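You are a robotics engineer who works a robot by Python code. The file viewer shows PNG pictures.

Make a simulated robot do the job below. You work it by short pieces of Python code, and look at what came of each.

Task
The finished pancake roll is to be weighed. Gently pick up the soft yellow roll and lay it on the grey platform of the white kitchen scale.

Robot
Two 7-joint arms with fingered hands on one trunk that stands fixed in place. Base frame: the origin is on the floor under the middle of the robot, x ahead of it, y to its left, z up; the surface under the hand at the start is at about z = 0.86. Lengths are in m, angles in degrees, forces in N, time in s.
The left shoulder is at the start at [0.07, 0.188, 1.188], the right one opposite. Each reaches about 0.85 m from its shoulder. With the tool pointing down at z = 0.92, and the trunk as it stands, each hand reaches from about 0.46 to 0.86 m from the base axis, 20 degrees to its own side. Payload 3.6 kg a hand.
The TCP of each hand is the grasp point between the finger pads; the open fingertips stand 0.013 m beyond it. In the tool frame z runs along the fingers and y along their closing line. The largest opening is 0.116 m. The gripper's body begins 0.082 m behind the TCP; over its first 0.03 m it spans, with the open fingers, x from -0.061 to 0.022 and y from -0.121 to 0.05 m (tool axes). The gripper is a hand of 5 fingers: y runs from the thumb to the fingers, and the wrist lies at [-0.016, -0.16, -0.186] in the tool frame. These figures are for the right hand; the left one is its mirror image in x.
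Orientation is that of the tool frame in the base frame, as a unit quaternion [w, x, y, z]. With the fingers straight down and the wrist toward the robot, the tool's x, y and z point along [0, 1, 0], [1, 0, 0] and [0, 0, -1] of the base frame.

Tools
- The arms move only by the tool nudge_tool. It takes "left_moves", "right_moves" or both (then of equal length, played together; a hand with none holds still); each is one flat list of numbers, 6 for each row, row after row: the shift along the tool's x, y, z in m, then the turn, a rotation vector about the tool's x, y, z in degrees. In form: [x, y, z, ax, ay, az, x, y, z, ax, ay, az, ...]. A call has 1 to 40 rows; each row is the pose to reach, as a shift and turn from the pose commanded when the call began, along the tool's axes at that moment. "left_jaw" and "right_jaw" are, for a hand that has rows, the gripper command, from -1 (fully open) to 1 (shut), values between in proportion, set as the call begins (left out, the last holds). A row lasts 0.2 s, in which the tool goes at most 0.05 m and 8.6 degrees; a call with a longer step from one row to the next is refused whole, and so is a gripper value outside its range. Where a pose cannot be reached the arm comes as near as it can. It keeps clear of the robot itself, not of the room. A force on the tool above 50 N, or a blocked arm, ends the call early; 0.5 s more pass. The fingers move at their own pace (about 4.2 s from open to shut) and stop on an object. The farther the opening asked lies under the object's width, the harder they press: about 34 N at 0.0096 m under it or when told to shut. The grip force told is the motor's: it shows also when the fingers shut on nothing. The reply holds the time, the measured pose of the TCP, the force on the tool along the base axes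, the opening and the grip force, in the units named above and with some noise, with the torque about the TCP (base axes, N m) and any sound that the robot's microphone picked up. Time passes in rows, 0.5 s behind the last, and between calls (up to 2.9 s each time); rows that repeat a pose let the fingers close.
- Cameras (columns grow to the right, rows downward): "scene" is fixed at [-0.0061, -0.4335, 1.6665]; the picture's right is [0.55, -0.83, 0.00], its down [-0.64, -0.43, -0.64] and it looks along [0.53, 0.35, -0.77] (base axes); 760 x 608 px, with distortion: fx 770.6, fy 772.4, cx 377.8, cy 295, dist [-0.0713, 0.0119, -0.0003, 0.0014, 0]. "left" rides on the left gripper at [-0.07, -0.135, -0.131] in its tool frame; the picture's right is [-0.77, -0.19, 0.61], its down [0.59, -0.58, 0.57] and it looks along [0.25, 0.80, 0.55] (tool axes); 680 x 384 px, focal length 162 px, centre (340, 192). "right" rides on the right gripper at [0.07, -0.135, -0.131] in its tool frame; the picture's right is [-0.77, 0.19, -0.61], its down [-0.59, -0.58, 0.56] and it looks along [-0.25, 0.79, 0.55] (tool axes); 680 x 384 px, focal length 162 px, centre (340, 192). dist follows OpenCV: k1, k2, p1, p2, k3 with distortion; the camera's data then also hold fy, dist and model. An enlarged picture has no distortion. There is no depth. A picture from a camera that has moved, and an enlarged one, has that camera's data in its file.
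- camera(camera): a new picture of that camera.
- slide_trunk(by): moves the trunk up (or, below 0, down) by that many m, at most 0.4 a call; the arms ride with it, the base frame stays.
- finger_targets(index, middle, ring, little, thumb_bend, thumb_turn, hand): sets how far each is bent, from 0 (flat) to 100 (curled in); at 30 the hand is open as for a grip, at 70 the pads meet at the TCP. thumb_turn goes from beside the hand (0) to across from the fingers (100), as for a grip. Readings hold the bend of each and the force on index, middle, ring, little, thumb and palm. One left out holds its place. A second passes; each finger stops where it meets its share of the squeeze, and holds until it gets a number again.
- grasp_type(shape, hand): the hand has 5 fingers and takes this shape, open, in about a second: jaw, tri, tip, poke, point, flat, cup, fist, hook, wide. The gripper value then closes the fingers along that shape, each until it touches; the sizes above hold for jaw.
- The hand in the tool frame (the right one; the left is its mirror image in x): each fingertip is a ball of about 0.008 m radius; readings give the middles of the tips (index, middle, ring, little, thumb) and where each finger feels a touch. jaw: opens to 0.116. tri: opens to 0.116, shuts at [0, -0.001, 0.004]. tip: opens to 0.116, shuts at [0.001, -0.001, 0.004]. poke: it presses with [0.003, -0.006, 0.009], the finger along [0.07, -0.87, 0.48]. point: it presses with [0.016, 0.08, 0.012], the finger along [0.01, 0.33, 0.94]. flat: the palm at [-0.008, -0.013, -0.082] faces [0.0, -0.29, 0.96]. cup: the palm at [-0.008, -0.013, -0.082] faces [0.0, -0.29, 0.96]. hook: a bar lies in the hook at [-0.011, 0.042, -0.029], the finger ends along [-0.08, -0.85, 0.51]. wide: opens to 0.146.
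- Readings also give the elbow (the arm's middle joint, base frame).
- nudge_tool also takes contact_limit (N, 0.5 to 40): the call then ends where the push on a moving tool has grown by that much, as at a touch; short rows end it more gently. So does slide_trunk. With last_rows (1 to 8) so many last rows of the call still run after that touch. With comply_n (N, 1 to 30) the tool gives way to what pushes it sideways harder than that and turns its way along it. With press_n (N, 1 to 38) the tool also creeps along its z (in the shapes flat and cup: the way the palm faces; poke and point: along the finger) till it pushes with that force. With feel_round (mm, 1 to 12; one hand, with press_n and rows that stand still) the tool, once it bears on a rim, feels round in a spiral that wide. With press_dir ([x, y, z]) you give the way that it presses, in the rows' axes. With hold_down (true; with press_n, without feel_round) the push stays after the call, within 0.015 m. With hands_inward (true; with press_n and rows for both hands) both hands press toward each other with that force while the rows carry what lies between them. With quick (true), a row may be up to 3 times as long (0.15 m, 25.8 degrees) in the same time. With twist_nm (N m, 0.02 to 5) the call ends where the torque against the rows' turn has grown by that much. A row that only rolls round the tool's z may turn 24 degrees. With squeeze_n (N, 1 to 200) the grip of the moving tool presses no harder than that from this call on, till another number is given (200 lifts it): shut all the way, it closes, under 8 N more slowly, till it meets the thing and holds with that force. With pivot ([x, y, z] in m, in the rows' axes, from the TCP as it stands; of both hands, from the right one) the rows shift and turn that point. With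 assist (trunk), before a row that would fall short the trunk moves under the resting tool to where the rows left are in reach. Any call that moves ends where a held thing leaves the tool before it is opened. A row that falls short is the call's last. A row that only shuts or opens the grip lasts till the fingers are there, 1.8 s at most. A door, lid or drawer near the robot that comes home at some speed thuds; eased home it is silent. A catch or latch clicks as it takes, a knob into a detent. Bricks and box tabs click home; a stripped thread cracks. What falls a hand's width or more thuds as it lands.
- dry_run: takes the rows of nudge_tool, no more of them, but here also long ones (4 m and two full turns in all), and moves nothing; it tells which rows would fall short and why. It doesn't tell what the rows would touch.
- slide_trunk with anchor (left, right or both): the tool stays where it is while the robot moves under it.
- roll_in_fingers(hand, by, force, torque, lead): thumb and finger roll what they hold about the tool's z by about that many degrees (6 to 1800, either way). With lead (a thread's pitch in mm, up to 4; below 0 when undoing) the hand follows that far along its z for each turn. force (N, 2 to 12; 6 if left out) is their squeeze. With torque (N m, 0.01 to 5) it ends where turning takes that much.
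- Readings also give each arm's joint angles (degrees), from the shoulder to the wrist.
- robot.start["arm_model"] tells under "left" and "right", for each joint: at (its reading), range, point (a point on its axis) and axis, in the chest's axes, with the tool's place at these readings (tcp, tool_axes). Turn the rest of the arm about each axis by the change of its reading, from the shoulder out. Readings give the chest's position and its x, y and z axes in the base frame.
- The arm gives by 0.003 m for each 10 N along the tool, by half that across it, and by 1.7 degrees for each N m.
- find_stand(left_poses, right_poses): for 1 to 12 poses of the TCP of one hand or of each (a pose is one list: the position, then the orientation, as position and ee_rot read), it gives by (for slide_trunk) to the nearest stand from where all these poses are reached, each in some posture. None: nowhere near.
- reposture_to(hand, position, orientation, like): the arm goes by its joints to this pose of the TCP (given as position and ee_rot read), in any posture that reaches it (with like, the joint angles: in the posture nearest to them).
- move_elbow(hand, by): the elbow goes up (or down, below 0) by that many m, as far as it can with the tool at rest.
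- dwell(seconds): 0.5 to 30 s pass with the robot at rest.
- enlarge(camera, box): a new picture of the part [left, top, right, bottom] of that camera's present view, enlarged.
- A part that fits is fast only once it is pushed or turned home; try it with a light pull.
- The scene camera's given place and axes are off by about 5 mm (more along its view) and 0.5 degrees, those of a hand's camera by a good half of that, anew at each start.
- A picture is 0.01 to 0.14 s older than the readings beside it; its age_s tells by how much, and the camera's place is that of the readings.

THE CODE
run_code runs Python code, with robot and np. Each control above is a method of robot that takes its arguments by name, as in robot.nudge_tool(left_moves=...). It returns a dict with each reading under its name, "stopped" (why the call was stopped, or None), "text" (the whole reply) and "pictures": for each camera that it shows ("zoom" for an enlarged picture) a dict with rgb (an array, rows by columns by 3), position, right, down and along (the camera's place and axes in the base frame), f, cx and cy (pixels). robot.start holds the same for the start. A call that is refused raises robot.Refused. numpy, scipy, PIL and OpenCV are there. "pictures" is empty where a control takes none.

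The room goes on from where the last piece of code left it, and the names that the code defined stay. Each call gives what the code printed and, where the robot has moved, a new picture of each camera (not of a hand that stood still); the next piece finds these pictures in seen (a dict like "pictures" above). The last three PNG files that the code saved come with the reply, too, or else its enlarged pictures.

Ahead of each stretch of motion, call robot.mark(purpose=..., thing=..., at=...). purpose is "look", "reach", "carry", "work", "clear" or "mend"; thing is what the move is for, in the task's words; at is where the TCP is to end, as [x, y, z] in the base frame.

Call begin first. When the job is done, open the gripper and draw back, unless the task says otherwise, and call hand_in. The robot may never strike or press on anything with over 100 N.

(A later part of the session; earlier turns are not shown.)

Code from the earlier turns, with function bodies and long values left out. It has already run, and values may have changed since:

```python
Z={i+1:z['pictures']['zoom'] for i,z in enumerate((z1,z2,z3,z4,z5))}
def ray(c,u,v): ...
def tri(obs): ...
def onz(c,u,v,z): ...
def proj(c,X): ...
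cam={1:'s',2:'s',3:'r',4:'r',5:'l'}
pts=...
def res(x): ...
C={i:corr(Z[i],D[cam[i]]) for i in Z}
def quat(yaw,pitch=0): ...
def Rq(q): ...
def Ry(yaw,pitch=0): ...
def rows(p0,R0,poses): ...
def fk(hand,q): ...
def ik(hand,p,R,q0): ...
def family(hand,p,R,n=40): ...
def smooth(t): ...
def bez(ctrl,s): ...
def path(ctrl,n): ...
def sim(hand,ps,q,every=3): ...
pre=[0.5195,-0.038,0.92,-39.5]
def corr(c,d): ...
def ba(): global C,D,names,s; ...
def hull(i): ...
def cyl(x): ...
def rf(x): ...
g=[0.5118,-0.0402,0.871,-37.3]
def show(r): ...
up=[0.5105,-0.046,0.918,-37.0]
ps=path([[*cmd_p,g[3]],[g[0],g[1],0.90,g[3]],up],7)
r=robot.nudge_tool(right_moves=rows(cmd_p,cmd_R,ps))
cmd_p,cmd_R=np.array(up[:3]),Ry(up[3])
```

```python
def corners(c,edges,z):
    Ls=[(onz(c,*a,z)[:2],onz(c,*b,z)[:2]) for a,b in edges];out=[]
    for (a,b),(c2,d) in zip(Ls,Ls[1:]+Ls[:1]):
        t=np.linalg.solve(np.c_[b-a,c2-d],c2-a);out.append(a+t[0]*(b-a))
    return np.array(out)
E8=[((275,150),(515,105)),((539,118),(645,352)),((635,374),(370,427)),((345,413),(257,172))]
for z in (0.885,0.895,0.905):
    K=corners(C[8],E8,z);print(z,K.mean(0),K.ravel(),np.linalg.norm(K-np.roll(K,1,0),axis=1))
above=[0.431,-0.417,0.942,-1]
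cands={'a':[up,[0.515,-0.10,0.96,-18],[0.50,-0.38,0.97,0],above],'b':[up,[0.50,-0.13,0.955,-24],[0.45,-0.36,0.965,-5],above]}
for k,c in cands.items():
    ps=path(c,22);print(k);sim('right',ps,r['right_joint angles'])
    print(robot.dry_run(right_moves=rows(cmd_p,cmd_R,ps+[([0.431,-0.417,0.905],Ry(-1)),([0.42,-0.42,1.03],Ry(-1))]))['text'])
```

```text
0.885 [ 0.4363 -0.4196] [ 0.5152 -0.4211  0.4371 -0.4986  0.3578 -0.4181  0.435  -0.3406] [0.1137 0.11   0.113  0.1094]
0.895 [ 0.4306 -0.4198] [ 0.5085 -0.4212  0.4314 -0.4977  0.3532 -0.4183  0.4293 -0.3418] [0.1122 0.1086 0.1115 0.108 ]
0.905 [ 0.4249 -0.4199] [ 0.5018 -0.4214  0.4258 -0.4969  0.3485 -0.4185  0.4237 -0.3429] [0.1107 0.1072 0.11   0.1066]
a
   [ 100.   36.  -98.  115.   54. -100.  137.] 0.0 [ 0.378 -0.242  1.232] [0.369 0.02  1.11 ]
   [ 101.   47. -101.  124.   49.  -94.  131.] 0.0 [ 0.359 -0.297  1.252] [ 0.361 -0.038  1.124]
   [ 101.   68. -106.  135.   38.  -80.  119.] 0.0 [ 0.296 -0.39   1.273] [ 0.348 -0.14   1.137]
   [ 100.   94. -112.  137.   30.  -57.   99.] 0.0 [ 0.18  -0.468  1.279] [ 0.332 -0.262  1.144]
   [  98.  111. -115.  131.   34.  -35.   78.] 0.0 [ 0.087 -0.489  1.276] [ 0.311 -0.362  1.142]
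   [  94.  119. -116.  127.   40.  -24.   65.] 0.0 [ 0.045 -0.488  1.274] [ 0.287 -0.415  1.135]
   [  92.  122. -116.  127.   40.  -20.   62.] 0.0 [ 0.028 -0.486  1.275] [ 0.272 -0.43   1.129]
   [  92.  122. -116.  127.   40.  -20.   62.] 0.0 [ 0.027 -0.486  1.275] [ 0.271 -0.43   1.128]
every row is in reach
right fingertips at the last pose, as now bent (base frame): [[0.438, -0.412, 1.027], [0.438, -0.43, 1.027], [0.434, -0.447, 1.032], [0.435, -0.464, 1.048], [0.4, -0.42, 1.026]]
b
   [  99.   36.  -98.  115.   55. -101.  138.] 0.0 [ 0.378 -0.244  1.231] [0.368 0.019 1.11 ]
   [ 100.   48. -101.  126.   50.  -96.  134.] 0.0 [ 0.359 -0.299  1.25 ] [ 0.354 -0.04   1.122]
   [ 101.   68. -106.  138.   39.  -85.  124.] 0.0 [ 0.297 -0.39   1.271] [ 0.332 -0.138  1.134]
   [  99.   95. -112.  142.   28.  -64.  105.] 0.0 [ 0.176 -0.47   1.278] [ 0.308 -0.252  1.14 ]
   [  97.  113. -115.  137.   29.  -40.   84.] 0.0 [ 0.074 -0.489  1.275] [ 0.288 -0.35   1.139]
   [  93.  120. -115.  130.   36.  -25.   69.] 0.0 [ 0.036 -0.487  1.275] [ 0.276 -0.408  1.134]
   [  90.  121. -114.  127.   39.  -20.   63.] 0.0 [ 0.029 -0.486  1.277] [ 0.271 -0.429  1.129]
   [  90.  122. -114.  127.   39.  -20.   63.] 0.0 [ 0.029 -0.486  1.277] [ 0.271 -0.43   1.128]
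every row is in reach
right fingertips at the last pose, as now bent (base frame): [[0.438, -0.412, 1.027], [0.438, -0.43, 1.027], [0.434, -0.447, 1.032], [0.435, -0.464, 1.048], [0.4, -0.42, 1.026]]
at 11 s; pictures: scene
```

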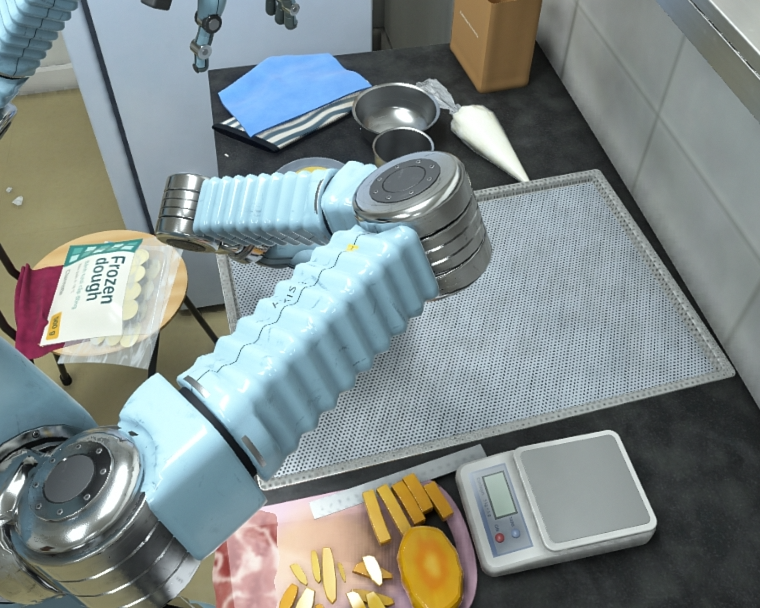

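```python
above=[0.433,-0.416,0.94,0]
ps=path([up,[0.515,-0.10,0.96,-18],[0.49,-0.38,0.965,0],above],22)
RM=rows(cmd_p,cmd_R,ps)
t=robot.dry_run(right_moves=RM)['text'];print(t)
if t.startswith('every row'):
    robot.mark(purpose='carry',thing='soft yellow roll',at=[0.433,-0.416,0.91])
    r=robot.nudge_tool(right_moves=RM)
    show(r);cmd_p,cmd_R=np.array(above[:3]),Ry(above[3])
    Z[11]=robot.enlarge(camera='right',box=[170,150,440,340])['pictures']['zoom'];cam[11]='r'
    Z[12]=robot.enlarge(camera='scene',box=[440,380,700,600])['pictures']['zoom'];cam[12]='s'
```

```text
every row is in reach
right fingertips at the last pose, as now bent (base frame): [[0.451, -0.408, 0.937], [0.451, -0.426, 0.937], [0.447, -0.443, 0.942], [0.449, -0.46, 0.958], [0.413, -0.416, 0.936]]
stopped None
time: 16.0
right_position: [0.4325, -0.4173, 0.9401]
right_ee_rot: [0.0, 0.706, 0.708, -0.001]
right_contact_force: [0.0, -0.3, -0.6]
right_ft_torque: [0.01, 0.0, 0.02]
right_grip_width: 0.0114
right_finger_force: 0.4
right_shape: jaw
right_bend: [65.0, 65.0, 69.0, 70.0, 66.0, 100.0]
right_finger forces: [0.1, 0.0, 0.0, 0.0, 0.1, 0.1]
right_fingertips: [[0.0079, 0.0139, 0.0049], [-0.0101, 0.0134, 0.0054], [-0.0285, 0.0099, 0.0001], [-0.0438, 0.0114, -0.0164], [-0.0001, -0.0159, 0.0041]]
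right_joint angles: [92.1, 121.4, -116.5, 126.1, 41.3, -18.8, 59.8]
right_elbow: [0.0269, -0.4855, 1.2745]
right joints allow a turn about the tool's z of: [180.0, 0.0]
at 16 s; pictures: scene, right, 051_zoom.png, 052_zoom.png
```

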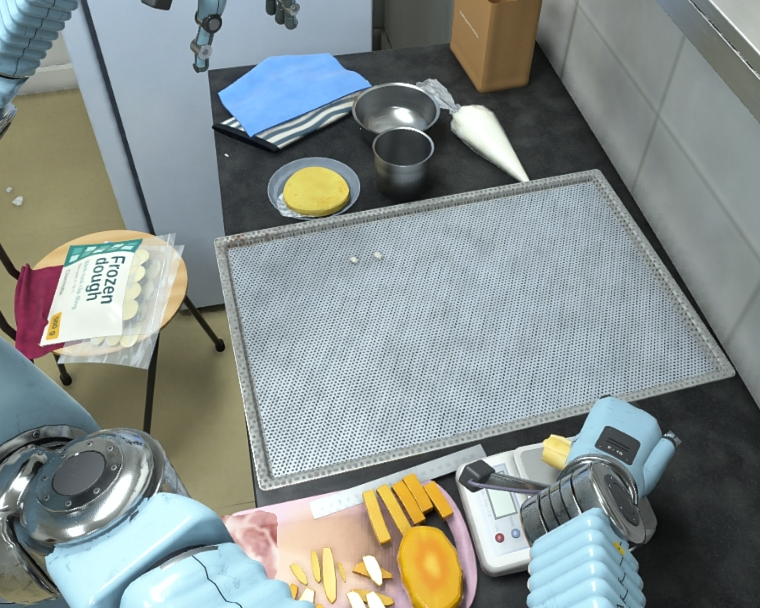

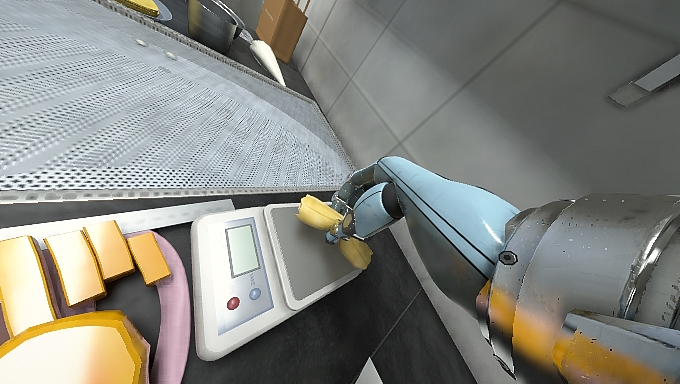

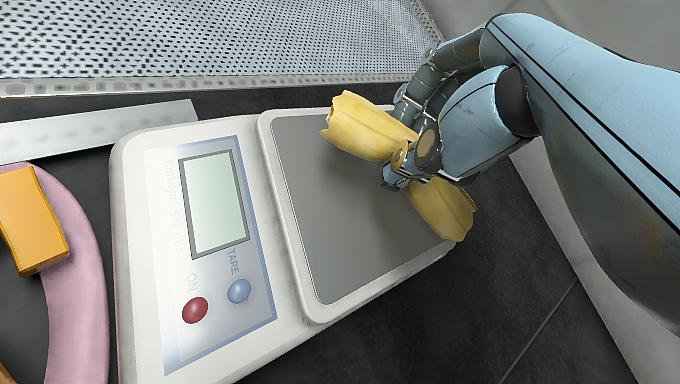

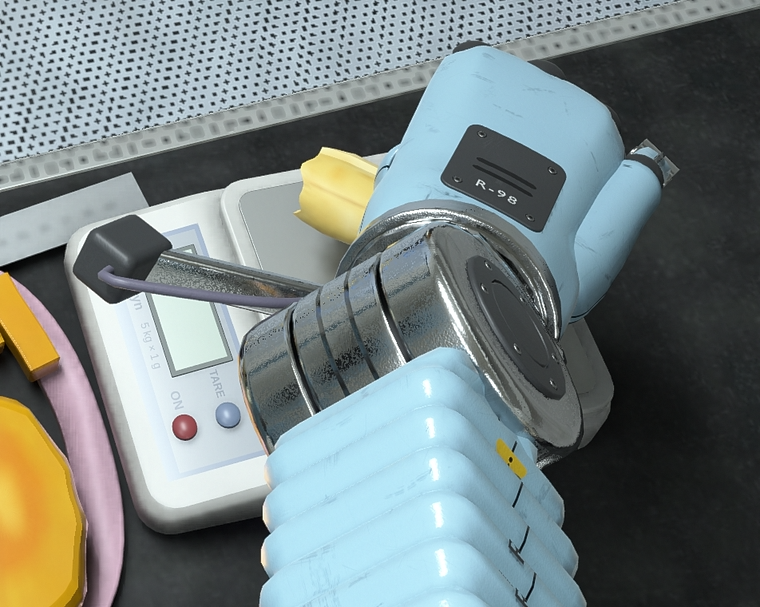

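```python
pts['red']+=[(11,195,310)];pts['blue']+=[(11,239,291)];pts['l1']+=[(11,178,158)];pts['l2']+=[(11,193,259)];pts['l3']+=[(11,232,149)];pts['l4']+=[(11,250,240)];pts['ruler']+=[(11,190,99)]
ba()
E3=[((315,92),(440,84)),((455,96),(486,195)),((475,213),(340,252)),((322,240),(299,104))]
for z in (0.885,0.89,0.895,0.90):
    print(z,corners(C[8],E8,z).ravel(),corners(C[3],E3,z).ravel())
    print('     ',corners(C[11],[((285,116),(322,115)),((400,110),(450,200)),((440,243),(335,301)),((316,290),(272,130))],z)[2:].ravel())
Z[13]=robot.enlarge(camera='right',box=[285,180,390,280])['pictures']['zoom'];cam[13]='r'
print('roll seam far end',tri([(C[11],345,90),(C[12],323,148)]),'side tip',tri([(C[11],319,132),(C[12],293,213)]))
```

```text
15.134844037294174
{'s': array([-0.0005,  0.001 ,  0.0088,  0.0006,  0.0103,  0.002 ]), 'r': array([-0.0003, -0.0003, -0.0011,  0.0002, -0.0046, -0.005 ]), 'l': array([-0.0008,  0.0014, -0.0013, -0.0035,  0.0018,  0.0005])}
d1 [ 0.5935 -0.0073  0.8571]
d2 [ 0.6192 -0.0306  0.8571]
d3 [ 0.5712 -0.0691  0.8577]
sf [ 0.5495 -0.0063  0.8785]
sn [ 0.4838 -0.0907  0.8793]
cn [ 0.4698 -0.0796  0.8772]
red [ 0.3349 -0.3686  0.8815]
blue [ 0.347  -0.3809  0.8849]
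l1 [ 0.386  -0.3194  0.8833]
l2 [ 0.3512 -0.3551  0.8805]
l3 [ 0.4043 -0.3366  0.8851]
l4 [ 0.3679 -0.3726  0.8849]
ruler [ 0.4345 -0.2942  0.8577]
traycorner [ 0.9537 -0.2241  0.8683]
mango [ 0.3266 -0.3059  0.8698]
0.885 [ 0.5143 -0.4209  0.4361 -0.4984  0.3569 -0.4179  0.4342 -0.3403] [ 0.5165 -0.4217  0.4366 -0.5     0.3554 -0.4181  0.4348 -0.3397]
      [ 0.3556 -0.4224  0.4367 -0.3404]
0.89 [ 0.511  -0.421   0.4333 -0.498   0.3546 -0.418   0.4314 -0.3409] [ 0.5124 -0.4213  0.4336 -0.4985  0.3537 -0.4178  0.4319 -0.3405]
      [ 0.354  -0.4204  0.433  -0.3406]
0.895 [ 0.5077 -0.4211  0.4305 -0.4976  0.3523 -0.418   0.4286 -0.3415] [ 0.5082 -0.421   0.4306 -0.497   0.3519 -0.4175  0.4289 -0.3414]
      [ 0.3525 -0.4184  0.4293 -0.3408]
0.9 [ 0.5043 -0.4211  0.4276 -0.4971  0.35   -0.4181  0.4257 -0.3421] [ 0.504  -0.4206  0.4277 -0.4955  0.3501 -0.4172  0.426  -0.3423]
      [ 0.3509 -0.4164  0.4255 -0.341 ]
roll seam far end (array([ 0.4407, -0.3666,  0.94  ]), [0.0002, 0.0002]) side tip (array([ 0.4161, -0.3681,  0.926 ]), [0.0002, 0.0002])
at 16 s; pictures: 054_zoom.png
```

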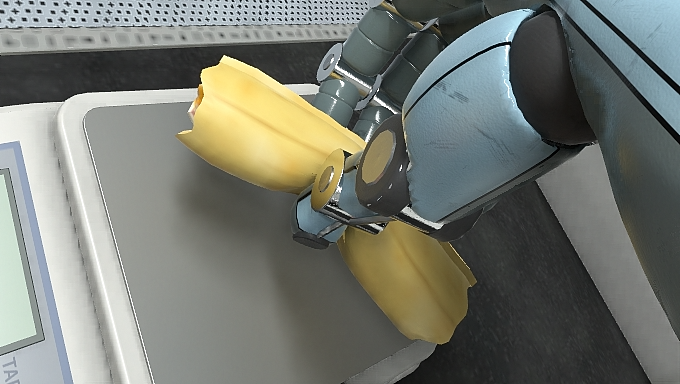

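```python
pl=[0.4322,-0.415,0.9115,1.0]
ps=path([above,pl],6)
robot.mark(purpose='carry',thing='soft yellow roll',at=pl[:3])
r=robot.nudge_tool(right_moves=rows(cmd_p,cmd_R,ps),contact_limit=2.5)
show(r);cmd_p,cmd_R=np.array(pl[:3]),Ry(pl[3])
_=robot.enlarge(camera='right',box=[255,165,405,300])
```

```text
stopped None
time: 17.6
right_position: [0.4315, -0.4156, 0.9135]
right_ee_rot: [0.0, 0.7, 0.714, -0.001]
right_contact_force: [0.0, -0.3, 1.3]
right_ft_torque: [0.04, -0.01, -0.02]
right_grip_width: 0.0113
right_finger_force: 0.6
right_shape: jaw
right_bend: [66.0, 65.0, 69.0, 70.0, 66.0, 100.0]
right_finger forces: [0.8, 0.0, 0.0, 0.0, 0.1, 0.0]
right_fingertips: [[0.0079, 0.0139, 0.0049], [-0.0101, 0.0134, 0.0054], [-0.0285, 0.0099, 0.0001], [-0.0438, 0.0114, -0.0164], [-0.0001, -0.0159, 0.0041]]
right_touch: [[0.012, 0.0111, 0.0141], -, -, -, -]
right_joint angles: [96.5, 118.3, -126.2, 124.1, 25.3, -16.4, 73.4]
right_elbow: [0.0457, -0.4899, 1.2687]
right joints allow a turn about the tool's z of: [180.0, 0.0]
at 18 s; pictures: scene, right, 056_zoom.png
```

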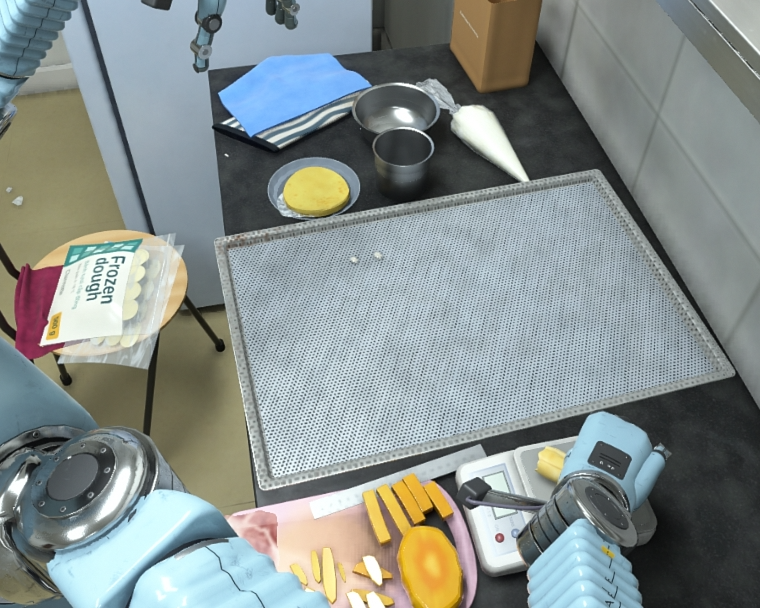

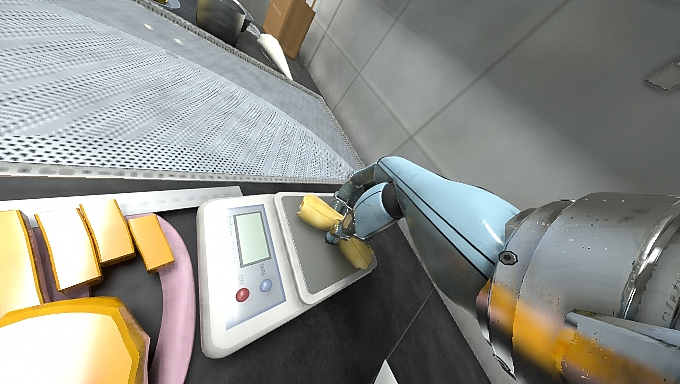

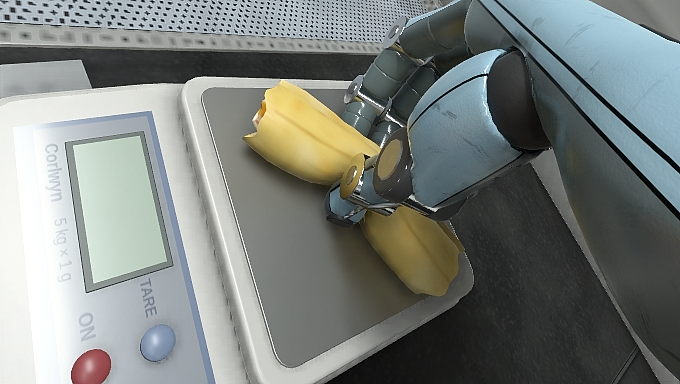

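```python
end=[0.385,-0.455,1.06,0]
robot.mark(purpose='clear',thing='soft yellow roll',at=end[:3])
r=robot.nudge_tool(right_moves=[0,0,-0.0015,0,0,0]+[0,0,-0.0025,0,0,0]*6,right_jaw=-0.1)
show(r);cmd_p=cmd_p+[0,0,0.0025]
_=robot.enlarge(camera='right',box=[255,165,405,300])
ps=path([[*cmd_p,pl[3]],[cmd_p[0],cmd_p[1],0.97,pl[3]],[cmd_p[0],cmd_p[1],1.02,pl[3]],end],11)
RM=rows(cmd_p,cmd_R,ps);print(robot.dry_run(right_moves=RM)['text'])
```

```text
stopped None
time: 19.0
right_position: [0.432, -0.414, 0.9167]
right_ee_rot: [0.0, 0.7, 0.714, -0.001]
right_contact_force: [0.3, 0.3, 0.9]
right_mean force: [-0.06, -0.04, 0.01]
right_ft_torque: [-0.02, -0.02, -0.02]
right_grip_width: 0.0633
right_finger_force: 0.1
right_shape: jaw
right_bend: [48.0, 48.0, 48.0, 48.0, 48.0, 100.0]
right_finger forces: [0.0, 0.0, 0.0, 0.0, 0.0, 0.0]
right_fingertips: [[0.0084, 0.0405, 0.0036], [-0.0092, 0.0399, 0.005], [-0.0273, 0.0402, 0.0002], [-0.0436, 0.043, -0.0155], [0.0001, -0.0402, 0.0058]]
right_joint angles: [96.0, 118.6, -125.3, 124.4, 26.5, -16.6, 72.3]
right_elbow: [0.0447, -0.4906, 1.2709]
right joints allow a turn about the tool's z of: [180.0, 0.0]
every row is in reach
right fingertips at the last pose, as now bent (base frame): [[0.424, -0.446, 1.058], [0.424, -0.464, 1.057], [0.424, -0.483, 1.062], [0.427, -0.499, 1.078], [0.344, -0.455, 1.057]]
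at 19 s; pictures: scene, right, 059_zoom.png
```

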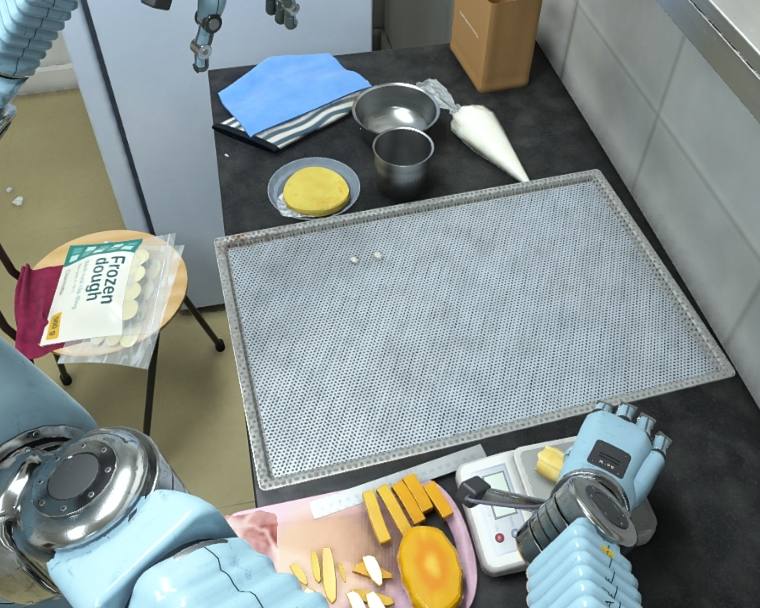

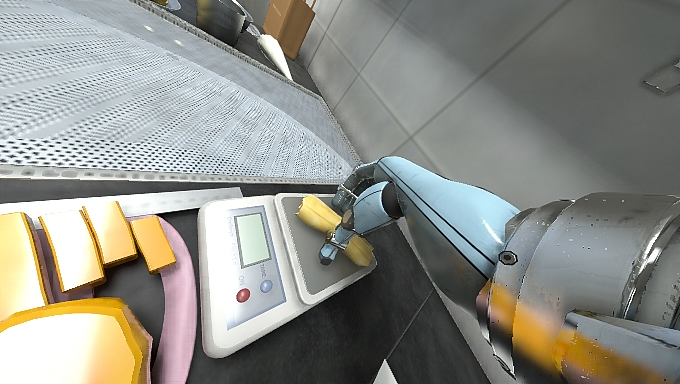

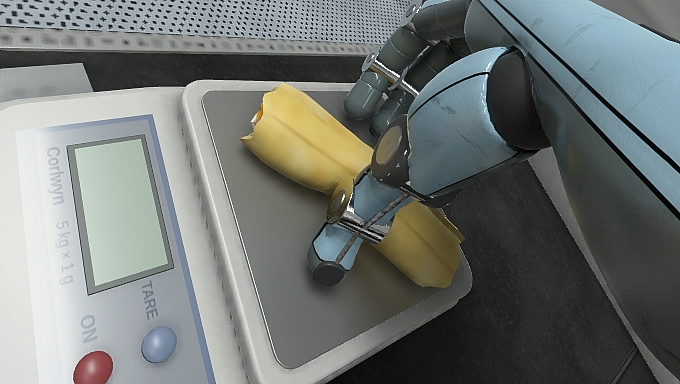

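```python
robot.mark(purpose='clear',thing='soft yellow roll',at=end[:3])
r=robot.nudge_tool(right_moves=RM,right_jaw=-1)
show(r)
_=robot.enlarge(camera='right',box=[180,175,330,300])
_=robot.enlarge(camera='scene',box=[440,400,680,600])
```

```text
stopped None
time: 21.8
right_position: [0.3826, -0.4552, 1.0609]
right_ee_rot: [0.001, 0.706, 0.708, -0.002]
right_contact_force: [1.8, -1.3, 0.2]
right_ft_torque: [-0.03, -0.04, -0.03]
right_grip_width: 0.1074
right_finger_force: 0.1
right_shape: jaw
right_bend: [30.0, 30.0, 30.0, 31.0, 36.0, 98.0]
right_finger forces: [0.0, 0.0, 0.1, 0.0, 0.1, 0.0]
right_fingertips: [[0.0081, 0.0672, 0.005], [-0.0087, 0.0658, 0.0046], [-0.0283, 0.0664, 0.0004], [-0.0442, 0.0654, -0.0197], [-0.0006, -0.0668, 0.0039]]
right_joint angles: [85.6, 139.7, -91.0, 125.7, 103.9, -30.4, 2.8]
right_elbow: [-0.0602, -0.4513, 1.2973]
right joints allow a turn about the tool's z of: [0.0, 0.0]
at 22 s; pictures: scene, right, 063_zoom.png, 064_zoom.png
```

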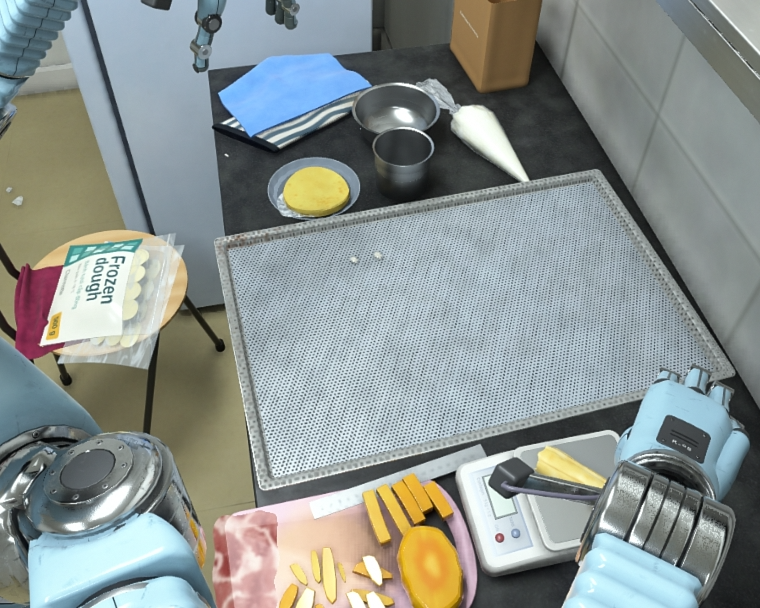

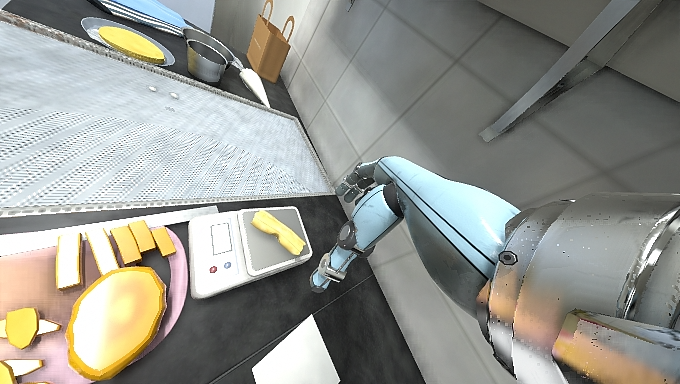

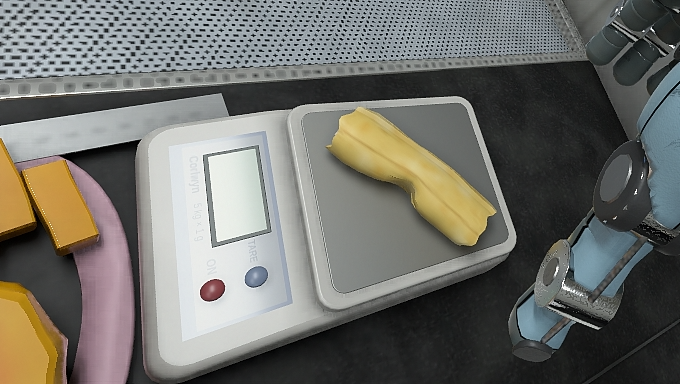

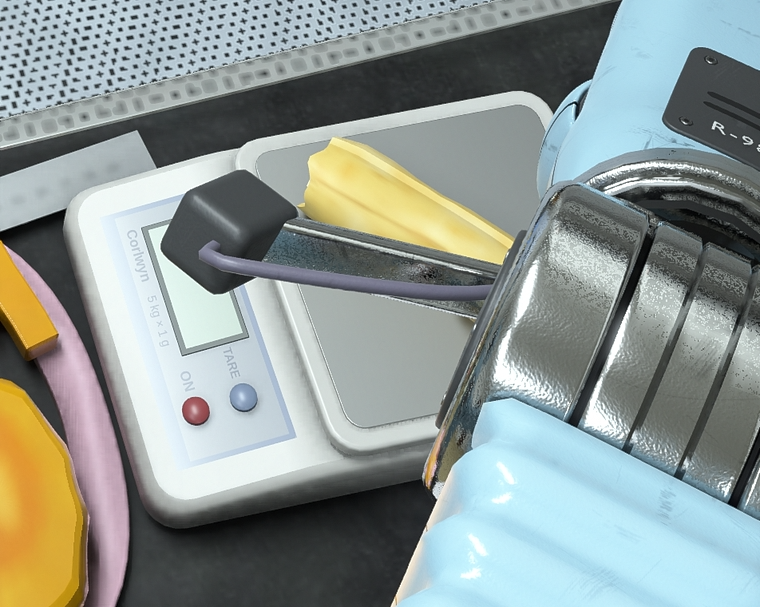

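```python
r=robot.dwell(seconds=2);show(r)
_=robot.enlarge(camera='right',box=[230,198,322,282])
```

```text
stopped None
time: 26.3
right_position: [0.383, -0.4554, 1.0607]
right_ee_rot: [0.001, 0.706, 0.708, -0.002]
right_contact_force: [0.1, -0.4, -0.1]
right_mean force: [0.0, 0.01, -0.03]
right_ft_torque: [-0.01, -0.03, -0.03]
right_grip_width: 0.1074
right_finger_force: 0.1
right_shape: jaw
right_bend: [30.0, 30.0, 30.0, 31.0, 36.0, 98.0]
right_finger forces: [0.0, 0.1, 0.0, 0.0, 0.1, 0.1]
right_fingertips: [[0.0081, 0.0672, 0.005], [-0.0087, 0.0658, 0.0046], [-0.0283, 0.0664, 0.0004], [-0.0442, 0.0654, -0.0197], [-0.0006, -0.0668, 0.0039]]
right_joint angles: [85.6, 139.6, -91.1, 125.7, 103.8, -30.3, 2.9]
right_elbow: [-0.061, -0.452, 1.2981]
at 27 s; pictures: scene, 067_zoom.png
```

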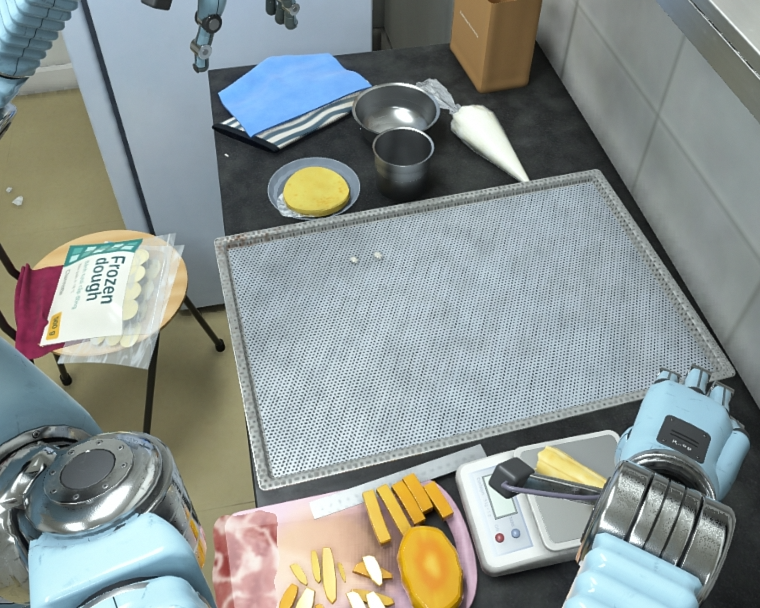

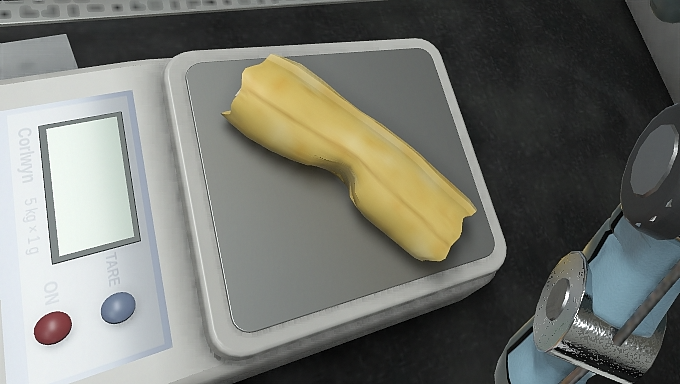

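Request:
hand_in()

```text
Handed in.
```

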